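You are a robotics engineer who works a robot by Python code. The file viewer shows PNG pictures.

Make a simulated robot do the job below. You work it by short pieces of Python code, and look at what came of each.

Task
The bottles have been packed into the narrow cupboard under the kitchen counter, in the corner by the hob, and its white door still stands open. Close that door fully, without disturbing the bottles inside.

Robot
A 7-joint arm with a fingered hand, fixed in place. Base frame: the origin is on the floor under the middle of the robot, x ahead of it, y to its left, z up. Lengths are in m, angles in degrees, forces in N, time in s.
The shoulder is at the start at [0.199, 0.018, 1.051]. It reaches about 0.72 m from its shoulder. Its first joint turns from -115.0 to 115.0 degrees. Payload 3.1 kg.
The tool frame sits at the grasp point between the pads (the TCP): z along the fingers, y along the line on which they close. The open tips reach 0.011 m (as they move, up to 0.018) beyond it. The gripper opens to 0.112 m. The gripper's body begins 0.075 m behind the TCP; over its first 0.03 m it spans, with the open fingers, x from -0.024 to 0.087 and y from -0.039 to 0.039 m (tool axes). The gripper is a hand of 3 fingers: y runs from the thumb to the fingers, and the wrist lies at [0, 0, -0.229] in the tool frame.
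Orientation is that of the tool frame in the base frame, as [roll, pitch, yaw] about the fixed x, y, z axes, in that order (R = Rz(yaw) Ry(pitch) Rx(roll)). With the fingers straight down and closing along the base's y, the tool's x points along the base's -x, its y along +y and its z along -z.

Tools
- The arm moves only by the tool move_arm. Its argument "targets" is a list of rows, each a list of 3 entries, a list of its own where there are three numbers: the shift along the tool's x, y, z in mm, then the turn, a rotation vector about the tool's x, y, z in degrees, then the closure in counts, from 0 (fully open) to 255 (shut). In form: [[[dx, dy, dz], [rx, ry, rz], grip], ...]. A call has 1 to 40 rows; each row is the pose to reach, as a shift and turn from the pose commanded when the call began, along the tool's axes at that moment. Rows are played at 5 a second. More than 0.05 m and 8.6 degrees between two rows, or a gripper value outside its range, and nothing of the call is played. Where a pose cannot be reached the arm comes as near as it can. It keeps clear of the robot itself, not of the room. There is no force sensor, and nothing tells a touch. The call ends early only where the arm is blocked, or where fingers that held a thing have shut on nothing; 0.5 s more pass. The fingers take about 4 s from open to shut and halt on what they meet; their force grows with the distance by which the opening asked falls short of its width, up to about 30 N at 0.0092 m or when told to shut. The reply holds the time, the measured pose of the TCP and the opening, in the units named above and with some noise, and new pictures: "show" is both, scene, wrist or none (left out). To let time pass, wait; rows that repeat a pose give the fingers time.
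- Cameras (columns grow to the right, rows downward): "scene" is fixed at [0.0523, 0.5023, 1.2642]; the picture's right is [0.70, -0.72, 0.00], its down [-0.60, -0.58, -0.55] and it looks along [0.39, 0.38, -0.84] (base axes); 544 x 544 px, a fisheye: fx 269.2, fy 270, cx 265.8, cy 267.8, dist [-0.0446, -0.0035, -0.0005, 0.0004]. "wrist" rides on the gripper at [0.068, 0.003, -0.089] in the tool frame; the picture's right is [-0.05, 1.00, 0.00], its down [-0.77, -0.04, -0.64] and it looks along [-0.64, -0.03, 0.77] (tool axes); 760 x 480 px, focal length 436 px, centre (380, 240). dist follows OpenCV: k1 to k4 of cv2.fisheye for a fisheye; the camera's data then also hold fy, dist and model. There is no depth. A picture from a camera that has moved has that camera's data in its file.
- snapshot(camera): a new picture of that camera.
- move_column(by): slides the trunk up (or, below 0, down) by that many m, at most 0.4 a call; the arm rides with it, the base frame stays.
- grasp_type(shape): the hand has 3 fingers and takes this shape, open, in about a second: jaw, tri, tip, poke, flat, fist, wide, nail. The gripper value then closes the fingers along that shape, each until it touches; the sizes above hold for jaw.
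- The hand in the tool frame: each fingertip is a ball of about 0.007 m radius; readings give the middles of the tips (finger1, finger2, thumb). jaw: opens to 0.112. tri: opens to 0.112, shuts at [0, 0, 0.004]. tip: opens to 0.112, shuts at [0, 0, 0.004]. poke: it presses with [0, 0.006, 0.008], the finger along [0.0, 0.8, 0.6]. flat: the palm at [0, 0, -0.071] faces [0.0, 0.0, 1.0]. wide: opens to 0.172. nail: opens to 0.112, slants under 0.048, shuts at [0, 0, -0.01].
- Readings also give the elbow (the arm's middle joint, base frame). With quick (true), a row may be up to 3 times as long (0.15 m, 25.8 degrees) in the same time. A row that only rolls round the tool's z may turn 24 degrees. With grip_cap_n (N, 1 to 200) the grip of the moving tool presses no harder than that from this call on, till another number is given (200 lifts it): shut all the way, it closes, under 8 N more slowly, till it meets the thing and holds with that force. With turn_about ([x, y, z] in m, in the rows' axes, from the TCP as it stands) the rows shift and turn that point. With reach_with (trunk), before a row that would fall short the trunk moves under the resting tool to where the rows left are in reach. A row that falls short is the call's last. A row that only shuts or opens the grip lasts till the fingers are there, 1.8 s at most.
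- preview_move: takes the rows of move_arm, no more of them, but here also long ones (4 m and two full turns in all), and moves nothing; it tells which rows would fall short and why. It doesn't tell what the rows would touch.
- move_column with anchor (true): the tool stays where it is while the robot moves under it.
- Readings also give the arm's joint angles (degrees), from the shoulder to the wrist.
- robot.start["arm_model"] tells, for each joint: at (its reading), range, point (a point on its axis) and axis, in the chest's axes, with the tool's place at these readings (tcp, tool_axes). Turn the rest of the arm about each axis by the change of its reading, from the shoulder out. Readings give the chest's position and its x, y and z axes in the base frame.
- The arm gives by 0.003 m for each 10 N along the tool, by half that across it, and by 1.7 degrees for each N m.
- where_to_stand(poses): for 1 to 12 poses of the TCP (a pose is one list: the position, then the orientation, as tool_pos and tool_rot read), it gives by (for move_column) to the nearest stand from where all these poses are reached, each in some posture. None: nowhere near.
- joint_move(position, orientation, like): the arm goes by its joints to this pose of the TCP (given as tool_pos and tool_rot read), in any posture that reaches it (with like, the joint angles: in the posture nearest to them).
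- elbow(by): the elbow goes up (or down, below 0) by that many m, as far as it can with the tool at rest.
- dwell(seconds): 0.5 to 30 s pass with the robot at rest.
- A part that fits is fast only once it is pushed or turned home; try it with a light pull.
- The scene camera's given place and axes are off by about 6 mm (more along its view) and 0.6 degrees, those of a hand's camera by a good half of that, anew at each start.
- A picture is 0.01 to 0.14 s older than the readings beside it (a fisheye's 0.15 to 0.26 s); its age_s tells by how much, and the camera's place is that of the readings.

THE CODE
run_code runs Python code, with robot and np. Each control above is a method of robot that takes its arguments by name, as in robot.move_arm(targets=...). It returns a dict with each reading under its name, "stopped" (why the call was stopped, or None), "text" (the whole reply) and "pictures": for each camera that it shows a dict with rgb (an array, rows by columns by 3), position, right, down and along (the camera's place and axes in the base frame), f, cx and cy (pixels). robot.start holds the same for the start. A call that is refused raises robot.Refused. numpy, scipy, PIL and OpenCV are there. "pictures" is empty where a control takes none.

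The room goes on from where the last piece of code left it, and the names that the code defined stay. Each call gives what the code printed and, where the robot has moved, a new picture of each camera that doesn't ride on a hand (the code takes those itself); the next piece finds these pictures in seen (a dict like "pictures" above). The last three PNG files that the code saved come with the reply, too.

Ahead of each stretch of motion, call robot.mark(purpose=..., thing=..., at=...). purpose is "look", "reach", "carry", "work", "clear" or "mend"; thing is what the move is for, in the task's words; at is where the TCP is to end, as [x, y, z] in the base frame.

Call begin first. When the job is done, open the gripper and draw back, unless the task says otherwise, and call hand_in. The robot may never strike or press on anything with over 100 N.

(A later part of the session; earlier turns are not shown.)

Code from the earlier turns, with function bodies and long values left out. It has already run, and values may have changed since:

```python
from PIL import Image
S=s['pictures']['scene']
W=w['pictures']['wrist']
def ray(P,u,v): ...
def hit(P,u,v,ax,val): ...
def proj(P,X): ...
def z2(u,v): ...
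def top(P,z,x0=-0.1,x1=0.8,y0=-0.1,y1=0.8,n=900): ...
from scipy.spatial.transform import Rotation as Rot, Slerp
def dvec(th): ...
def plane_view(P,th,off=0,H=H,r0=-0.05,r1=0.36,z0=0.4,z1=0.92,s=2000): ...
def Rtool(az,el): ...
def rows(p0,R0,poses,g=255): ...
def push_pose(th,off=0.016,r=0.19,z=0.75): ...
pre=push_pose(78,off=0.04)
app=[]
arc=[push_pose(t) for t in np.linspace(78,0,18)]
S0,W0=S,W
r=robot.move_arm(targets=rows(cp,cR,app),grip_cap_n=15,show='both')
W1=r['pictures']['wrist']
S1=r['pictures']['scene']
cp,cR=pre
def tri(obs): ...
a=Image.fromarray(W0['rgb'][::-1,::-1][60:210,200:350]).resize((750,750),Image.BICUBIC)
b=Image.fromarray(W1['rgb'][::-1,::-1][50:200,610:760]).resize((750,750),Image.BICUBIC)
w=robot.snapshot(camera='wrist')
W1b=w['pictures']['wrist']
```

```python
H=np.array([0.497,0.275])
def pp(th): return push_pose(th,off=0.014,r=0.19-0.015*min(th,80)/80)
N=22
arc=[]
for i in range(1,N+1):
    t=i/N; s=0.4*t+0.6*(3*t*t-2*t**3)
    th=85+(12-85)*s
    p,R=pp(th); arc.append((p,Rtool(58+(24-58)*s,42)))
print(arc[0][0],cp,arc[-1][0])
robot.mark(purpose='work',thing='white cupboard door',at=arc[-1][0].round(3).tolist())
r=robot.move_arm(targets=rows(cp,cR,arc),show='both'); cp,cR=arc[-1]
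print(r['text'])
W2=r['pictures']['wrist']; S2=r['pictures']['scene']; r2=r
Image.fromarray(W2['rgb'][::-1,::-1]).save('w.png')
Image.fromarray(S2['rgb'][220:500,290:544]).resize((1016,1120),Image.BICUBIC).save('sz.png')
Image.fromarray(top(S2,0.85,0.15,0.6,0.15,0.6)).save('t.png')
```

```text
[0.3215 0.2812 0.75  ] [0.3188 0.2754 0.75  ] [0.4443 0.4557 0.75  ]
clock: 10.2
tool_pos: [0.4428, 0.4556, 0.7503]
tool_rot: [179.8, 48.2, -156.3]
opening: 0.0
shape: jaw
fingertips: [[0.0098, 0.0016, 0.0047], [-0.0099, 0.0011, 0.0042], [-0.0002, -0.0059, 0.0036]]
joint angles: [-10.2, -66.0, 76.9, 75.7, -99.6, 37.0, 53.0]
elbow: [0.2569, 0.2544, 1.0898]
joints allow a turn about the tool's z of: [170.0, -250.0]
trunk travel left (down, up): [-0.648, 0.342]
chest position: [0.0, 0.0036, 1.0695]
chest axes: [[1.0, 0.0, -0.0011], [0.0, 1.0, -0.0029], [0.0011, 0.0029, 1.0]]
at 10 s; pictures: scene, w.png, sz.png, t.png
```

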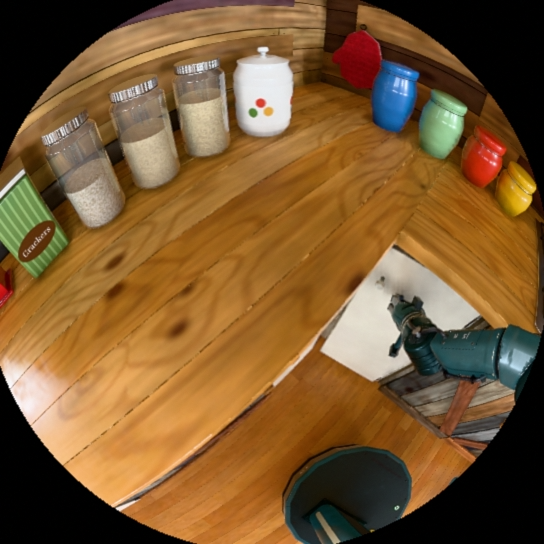

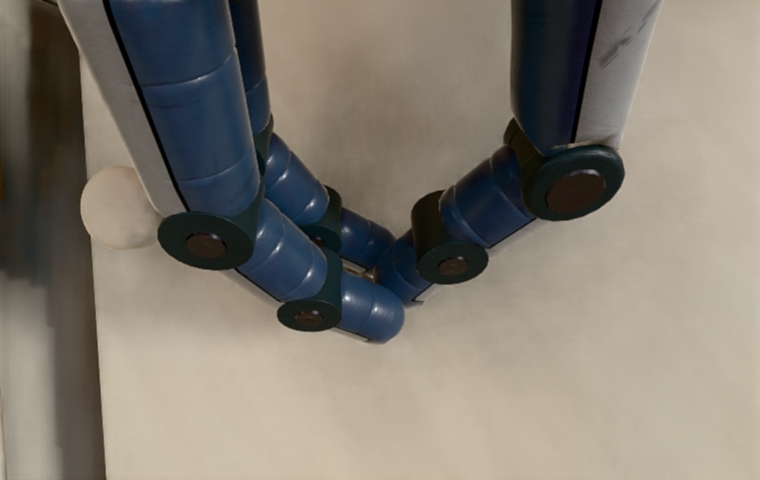

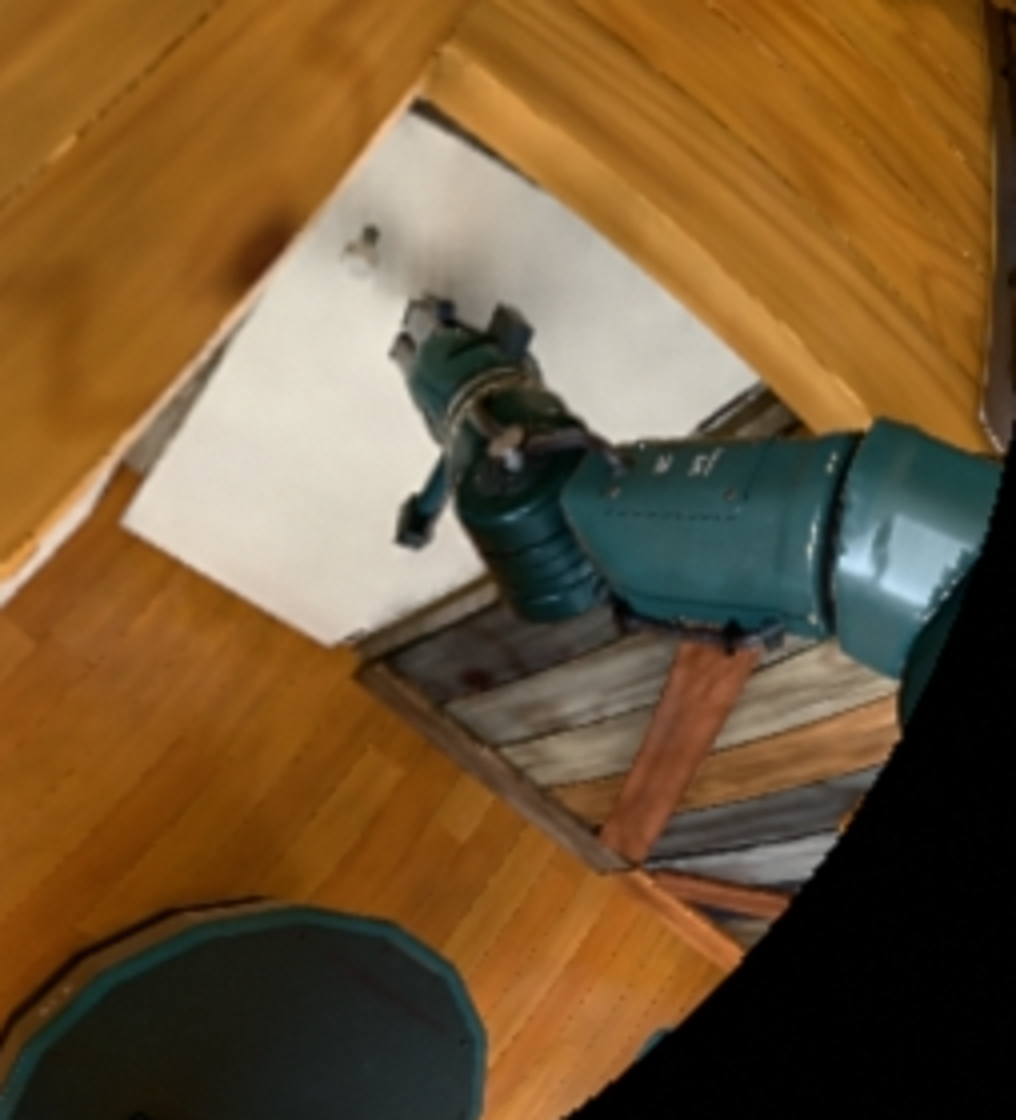

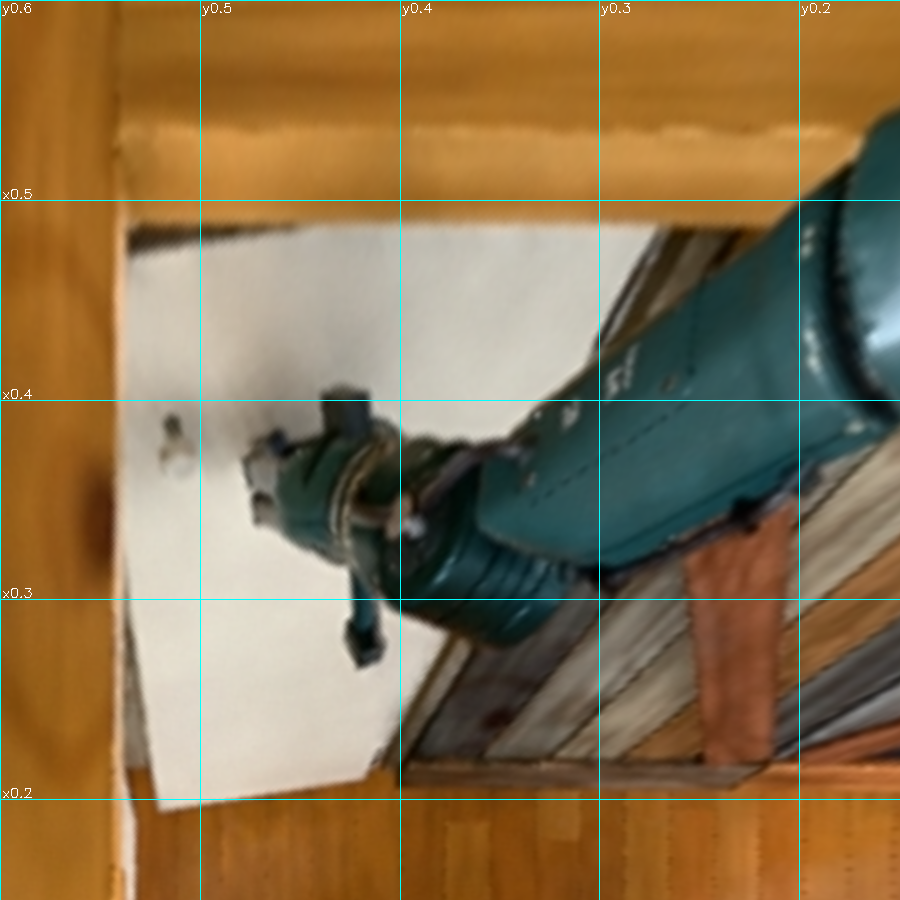

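```python
from scipy.ndimage import map_coordinates, gaussian_filter1d
def edge_line(P,z,ys,xf,half,ch=2,sign=0):
    im=P['rgb'].astype(float); im=im[...,ch] if ch is not None else im.mean(-1)
    out=[]
    for y in ys:
        xs=np.linspace(xf(y)-half,xf(y)+half,201)
        uv=proj(P,np.stack([xs,np.full_like(xs,y),np.full_like(xs,z)],-1))
        g=gaussian_filter1d(map_coordinates(im,[uv[:,1],uv[:,0]],order=3),8,order=1)
        g=np.abs(g) if sign==0 else g*sign
        out.append(xs[np.argmax(g)])
    out=np.array(out); c=np.polyfit(ys,out,1); res=out-np.polyval(c,ys)
    return dict(ang=round(-np.degrees(np.arctan(c[0])),2),x275=round(np.polyval(c,.275),4),x46=round(np.polyval(c,.46),4),sd=round(res.std(),4))
S2b=robot.snapshot(camera='scene')['pictures']['scene']
for P in (S2,S2b):
    print('door bottom',edge_line(P,0.02,np.linspace(0.27,0.54,50),lambda y:0.53-(y-.26)*.165,0.02,ch=None,sign=1))
    print('door top',edge_line(P,0.85,np.linspace(0.47,0.53,30),lambda y:0.487-(y-.45)*.165,0.004,ch=None,sign=-1))
print('counter',edge_line(S0,0.85,np.linspace(0.36,0.525,60),lambda y:0.487,0.006,ch=0,sign=1))
print('counter',edge_line(S2,0.85,np.linspace(0.28,0.44,60),lambda y:0.487,0.006,ch=None,sign=-1))
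print('cab floor',edge_line(S0,0.0,np.linspace(0.28,0.56,60),lambda y:0.55,0.02,ch=2,sign=1))
print('left rail',edge_line(S0,0.0,np.linspace(-0.28,0.0,60),lambda y:0.53,0.015,ch=0,sign=-1))
print('counter W0',edge_line(W0,0.86,np.linspace(0.08,0.29,60),lambda y:0.485,0.01,ch=0,sign=1))
print('rail W0',edge_line(W0,0.0,np.linspace(-0.25,0.22,60),lambda y:0.498,0.012,ch=0,sign=-1))
print('knob',tri([(S2,z2(360,260)),(W2,(759-122,479-207))]))
Rm=Rot.from_euler('xyz',r2['tool_rot'],degrees=True); print(np.array(r2['tool_pos'])+Rm.apply(r2['fingertips']))
```

```text
door bottom {'ang': np.float64(8.97), 'x275': np.float64(0.5227), 'x46': np.float64(0.4935), 'sd': np.float64(0.0005)}
door top {'ang': np.float64(8.97), 'x275': np.float64(0.5139), 'x46': np.float64(0.4847), 'sd': np.float64(0.0005)}
door bottom {'ang': np.float64(8.99), 'x275': np.float64(0.5227), 'x46': np.float64(0.4934), 'sd': np.float64(0.0005)}
door top {'ang': np.float64(9.01), 'x275': np.float64(0.514), 'x46': np.float64(0.4847), 'sd': np.float64(0.0004)}
counter {'ang': np.float64(-0.28), 'x275': np.float64(0.4865), 'x46': np.float64(0.4874), 'sd': np.float64(0.0004)}
counter {'ang': np.float64(-0.12), 'x275': np.float64(0.4881), 'x46': np.float64(0.4885), 'sd': np.float64(0.0003)}
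cab floor {'ang': np.float64(0.77), 'x275': np.float64(0.5544), 'x46': np.float64(0.5519), 'sd': np.float64(0.0041)}
left rail {'ang': np.float64(1.28), 'x275': np.float64(0.5168), 'x46': np.float64(0.5127), 'sd': np.float64(0.0069)}
counter W0 {'ang': np.float64(0.53), 'x275': np.float64(0.4848), 'x46': np.float64(0.483), 'sd': np.float64(0.0003)}
rail W0 {'ang': np.float64(0.44), 'x275': np.float64(0.4941), 'x46': np.float64(0.4926), 'sd': np.float64(0.0029)}
knob (array([0.4252, 0.516 , 0.769 ]), [array([-2.9,  1.1]), array([-26.5,  14.1])])
[[0.4394 0.4559 0.7399]
 [0.4513 0.4605 0.7549]
 [0.4478 0.4513 0.748 ]]
at 10 s; pictures: none, as the robot has not moved
```

```python
goal=cp+np.array([0.031,0.0025,0])
seg=[(cp+(goal-cp)*s,cR) for s in (0.15,0.36,0.56,0.73,0.86,0.95,1.0)]
robot.mark(purpose='work',thing='white cupboard door',at=goal.round(3).tolist())
r=robot.move_arm(targets=rows(cp,cR,seg),show='both'); cp,cR=seg[-1]
print(cp,r['text'])
W3=r['pictures']['wrist']; S3=robot.snapshot(camera='scene')['pictures']['scene']; r3=r
print('door bottom',edge_line(S3,0.02,np.linspace(0.27,0.54,50),lambda y:0.52,0.02,ch=None,sign=1))
Image.fromarray(W3['rgb'][::-1,::-1]).save('w.png')
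Image.fromarray(S3['rgb'][220:500,290:544]).resize((1016,1120),Image.BICUBIC).save('sz.png')
Image.fromarray(top(S3,0.02,0.2,0.9,0.0,0.7)).save('t.png')
```

```text
[0.4753 0.4582 0.75  ] clock: 11.8
tool_pos: [0.4748, 0.4577, 0.7514]
tool_rot: [179.8, 48.2, -156.3]
opening: 0.0
shape: jaw
fingertips: [[0.0098, 0.0016, 0.0047], [-0.0099, 0.0011, 0.0042], [-0.0002, -0.0059, 0.0036]]
joint angles: [-11.0, -60.7, 78.2, 71.8, -100.5, 34.4, 49.3]
elbow: [0.2727, 0.2488, 1.0868]
joints allow a turn about the tool's z of: [180.0, -240.0]
trunk travel left (down, up): [-0.648, 0.342]
chest position: [0.0002, 0.0036, 1.0695]
chest axes: [[1.0, 0.0, -0.0012], [0.0, 1.0, -0.003], [0.0012, 0.003, 1.0]]
door bottom {'ang': np.float64(-0.22), 'x275': np.float64(0.5273), 'x46': np.float64(0.528), 'sd': np.float64(0.0005)}
at 12 s; pictures: scene, w.png, sz.png, t.png
```

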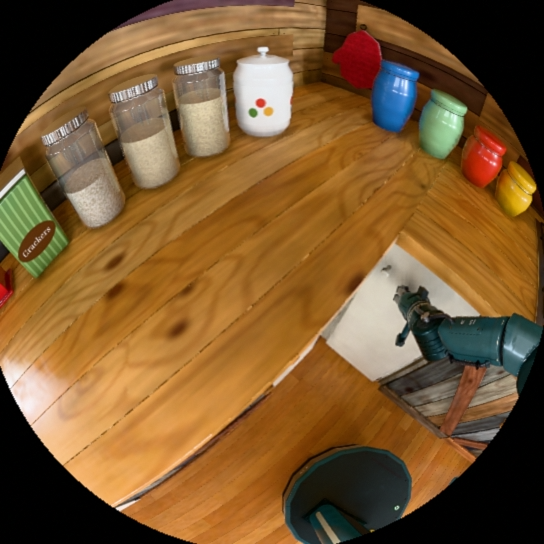

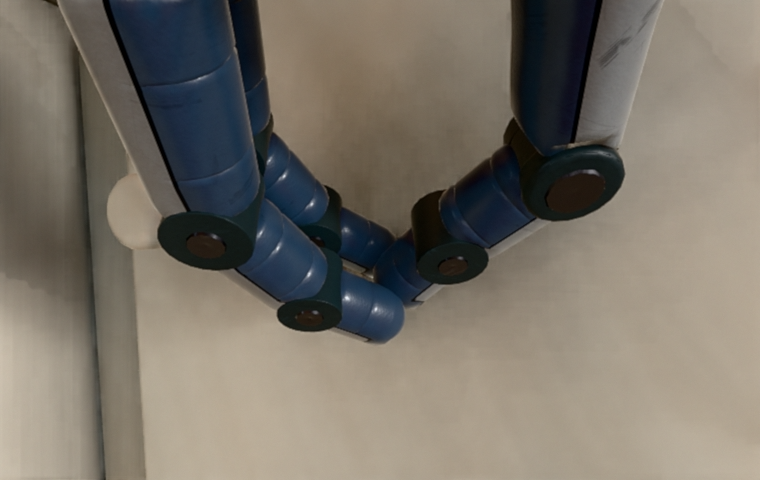

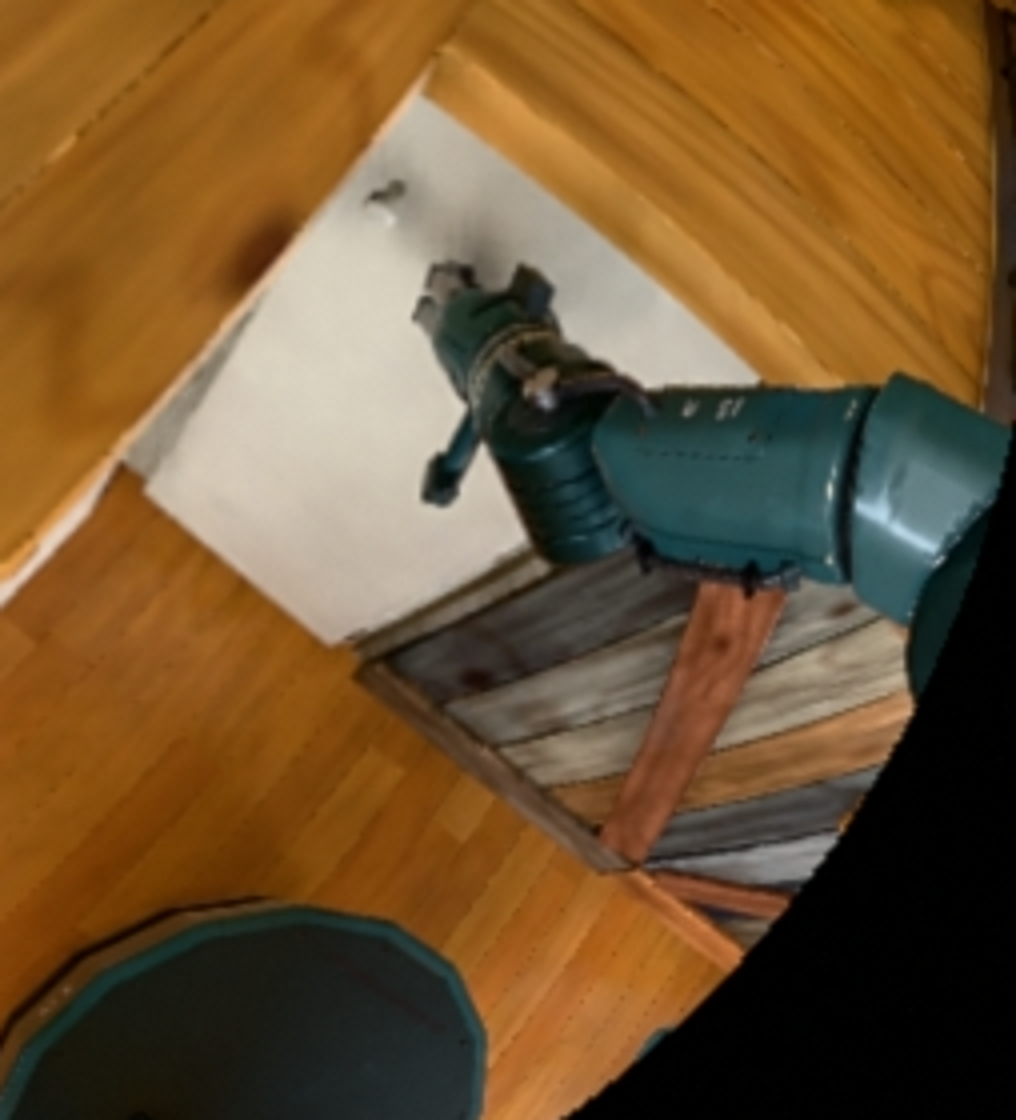

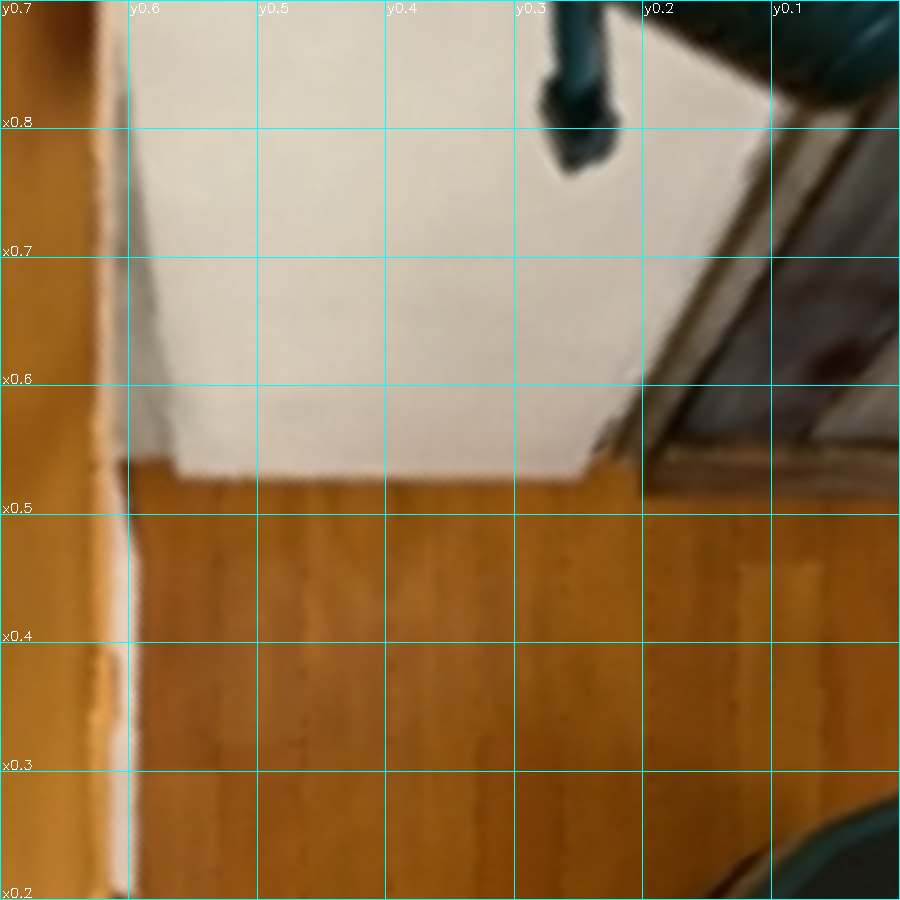

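```python
goal=cp+np.array([0.0025,0,0])
seg=[(cp+(goal-cp)*s,cR) for s in (0.6,1.0)]
robot.mark(purpose='work',thing='white cupboard door',at=goal.round(3).tolist())
r=robot.move_arm(targets=rows(cp,cR,seg),show='both'); cp,cR=seg[-1]
print(cp,r['text'])
W4=r['pictures']['wrist']; S4=robot.snapshot(camera='scene')['pictures']['scene']; r4=r
print('door bottom',edge_line(S4,0.02,np.linspace(0.27,0.54,50),lambda y:0.52,0.02,ch=None,sign=1))
Image.fromarray(np.vstack([W3['rgb'][::-1,::-1],W4['rgb'][::-1,::-1]])).save('w.png')
```

```text
[0.4778 0.4582 0.75  ] clock: 12.7
tool_pos: [0.4758, 0.4588, 0.7508]
tool_rot: [179.9, 48.1, -156.2]
opening: 0.0
shape: jaw
fingertips: [[0.0098, 0.0016, 0.0047], [-0.0101, 0.0018, 0.0036], [-0.0002, -0.0059, 0.0036]]
joint angles: [-11.0, -60.3, 78.4, 71.5, -100.6, 34.0, 48.9]
elbow: [0.2714, 0.2505, 1.0831]
joints allow a turn about the tool's z of: [180.0, -240.0]
trunk travel left (down, up): [-0.648, 0.342]
chest position: [-0.0001, 0.0036, 1.0695]
chest axes: [[1.0, 0.0001, -0.0009], [-0.0001, 1.0, -0.003], [0.0009, 0.003, 1.0]]
door bottom {'ang': np.float64(-0.24), 'x275': np.float64(0.5275), 'x46': np.float64(0.5282), 'sd': np.float64(0.0005)}
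at 13 s; pictures: scene, w.png
```

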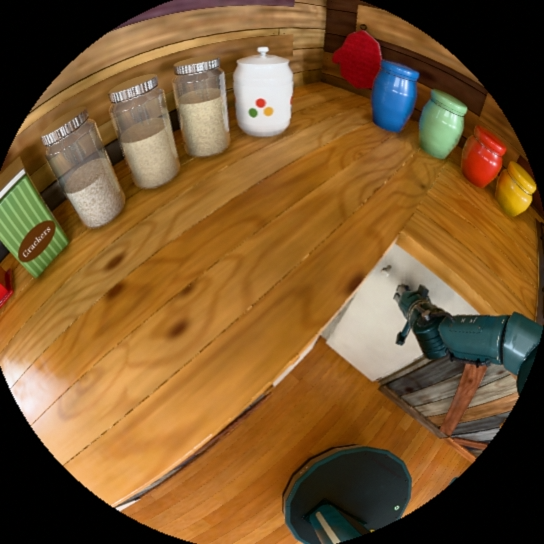

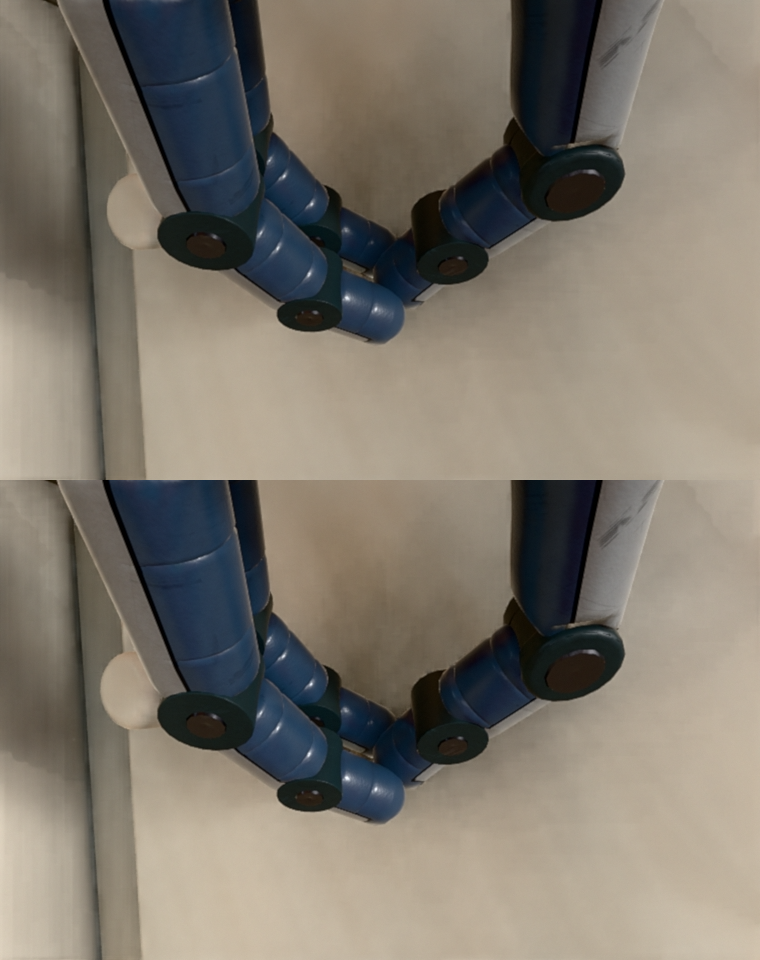

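```python
goal=np.array([0.355,0.395,0.80]); N=12
seg=[]
for i in range(1,N+1):
    t=i/N; s=0.5*t+0.5*(3*t*t-2*t**3); seg.append((cp+(goal-cp)*s,cR))
T=rows(cp,cR,seg,0)
for k in range(2): T[k][2]=255
pv=robot.preview_move(targets=T)['text']; print(pv)
if pv.startswith('every row'):
    robot.mark(purpose='clear',thing='white cupboard door',at=goal.tolist())
    r=robot.move_arm(targets=T,show='both'); cp,cR=seg[-1]
    print(r['text'])
    W5=r['pictures']['wrist']; S5=robot.snapshot(camera='scene')['pictures']['scene']
    print('door bottom',edge_line(S5,0.02,np.linspace(0.34,0.54,50),lambda y:0.52,0.02,ch=None,sign=1))
    print('before     ',edge_line(S4,0.02,np.linspace(0.34,0.54,50),lambda y:0.52,0.02,ch=None,sign=1))
    Image.fromarray(W5['rgb'][::-1,::-1]).save('w.png')
    Image.fromarray(S5['rgb'][220:500,290:544]).resize((1016,1120),Image.BICUBIC).save('sz.png')
```

```text
every row is in reach
fingertips at the last pose, as now bent (base frame): [[0.35, 0.395, 0.79], [0.362, 0.401, 0.805], [0.358, 0.392, 0.798]]
clock: 15.5
tool_pos: [0.3534, 0.3953, 0.7996]
tool_rot: [179.9, 48.1, -156.2]
opening: 0.1121
shape: jaw
fingertips: [[0.0099, 0.0628, 0.0055], [-0.0092, 0.0626, 0.0046], [0.0, -0.0635, 0.0029]]
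joint angles: [1.3, -92.0, 60.4, 100.3, -94.7, 43.6, 64.0]
elbow: [0.1975, 0.2179, 1.1597]
joints allow a turn about the tool's z of: [150.0, -260.0]
trunk travel left (down, up): [-0.648, 0.342]
chest position: [-0.0004, 0.0031, 1.0695]
chest axes: [[1.0, 0.0, -0.0007], [0.0, 1.0, -0.0025], [0.0007, 0.0025, 1.0]]
door bottom {'ang': np.float64(-0.26), 'x275': np.float64(0.5273), 'x46': np.float64(0.5281), 'sd': np.float64(0.0005)}
before      {'ang': np.float64(-0.33), 'x275': np.float64(0.5271), 'x46': np.float64(0.5282), 'sd': np.float64(0.0005)}
at 15 s; pictures: scene, w.png, sz.png
```

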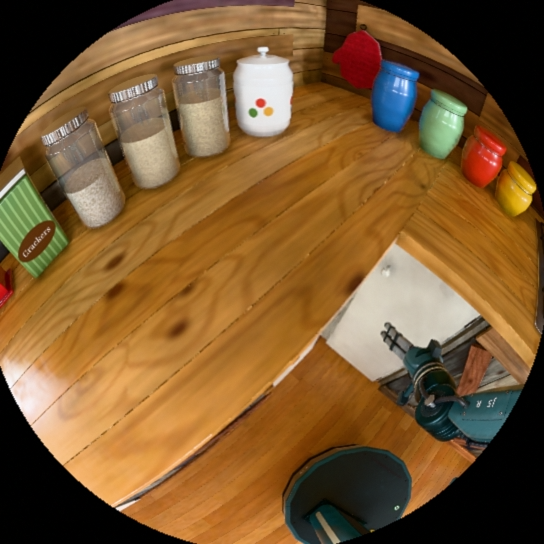

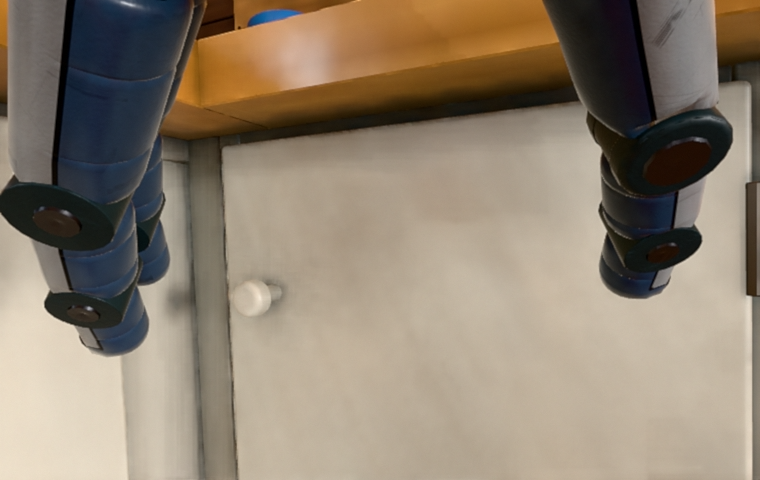

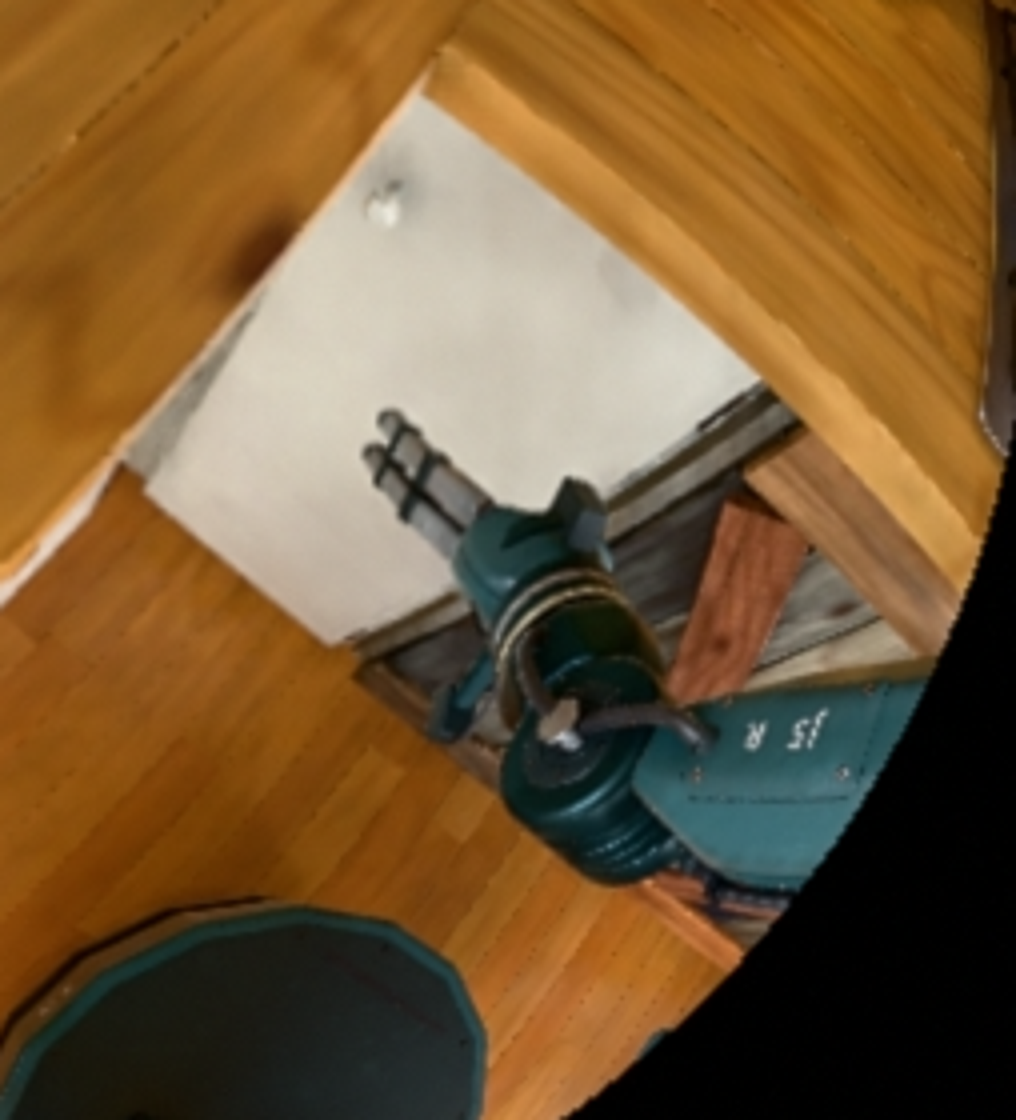

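Request:
hand_in()

```text
Handed in.
```

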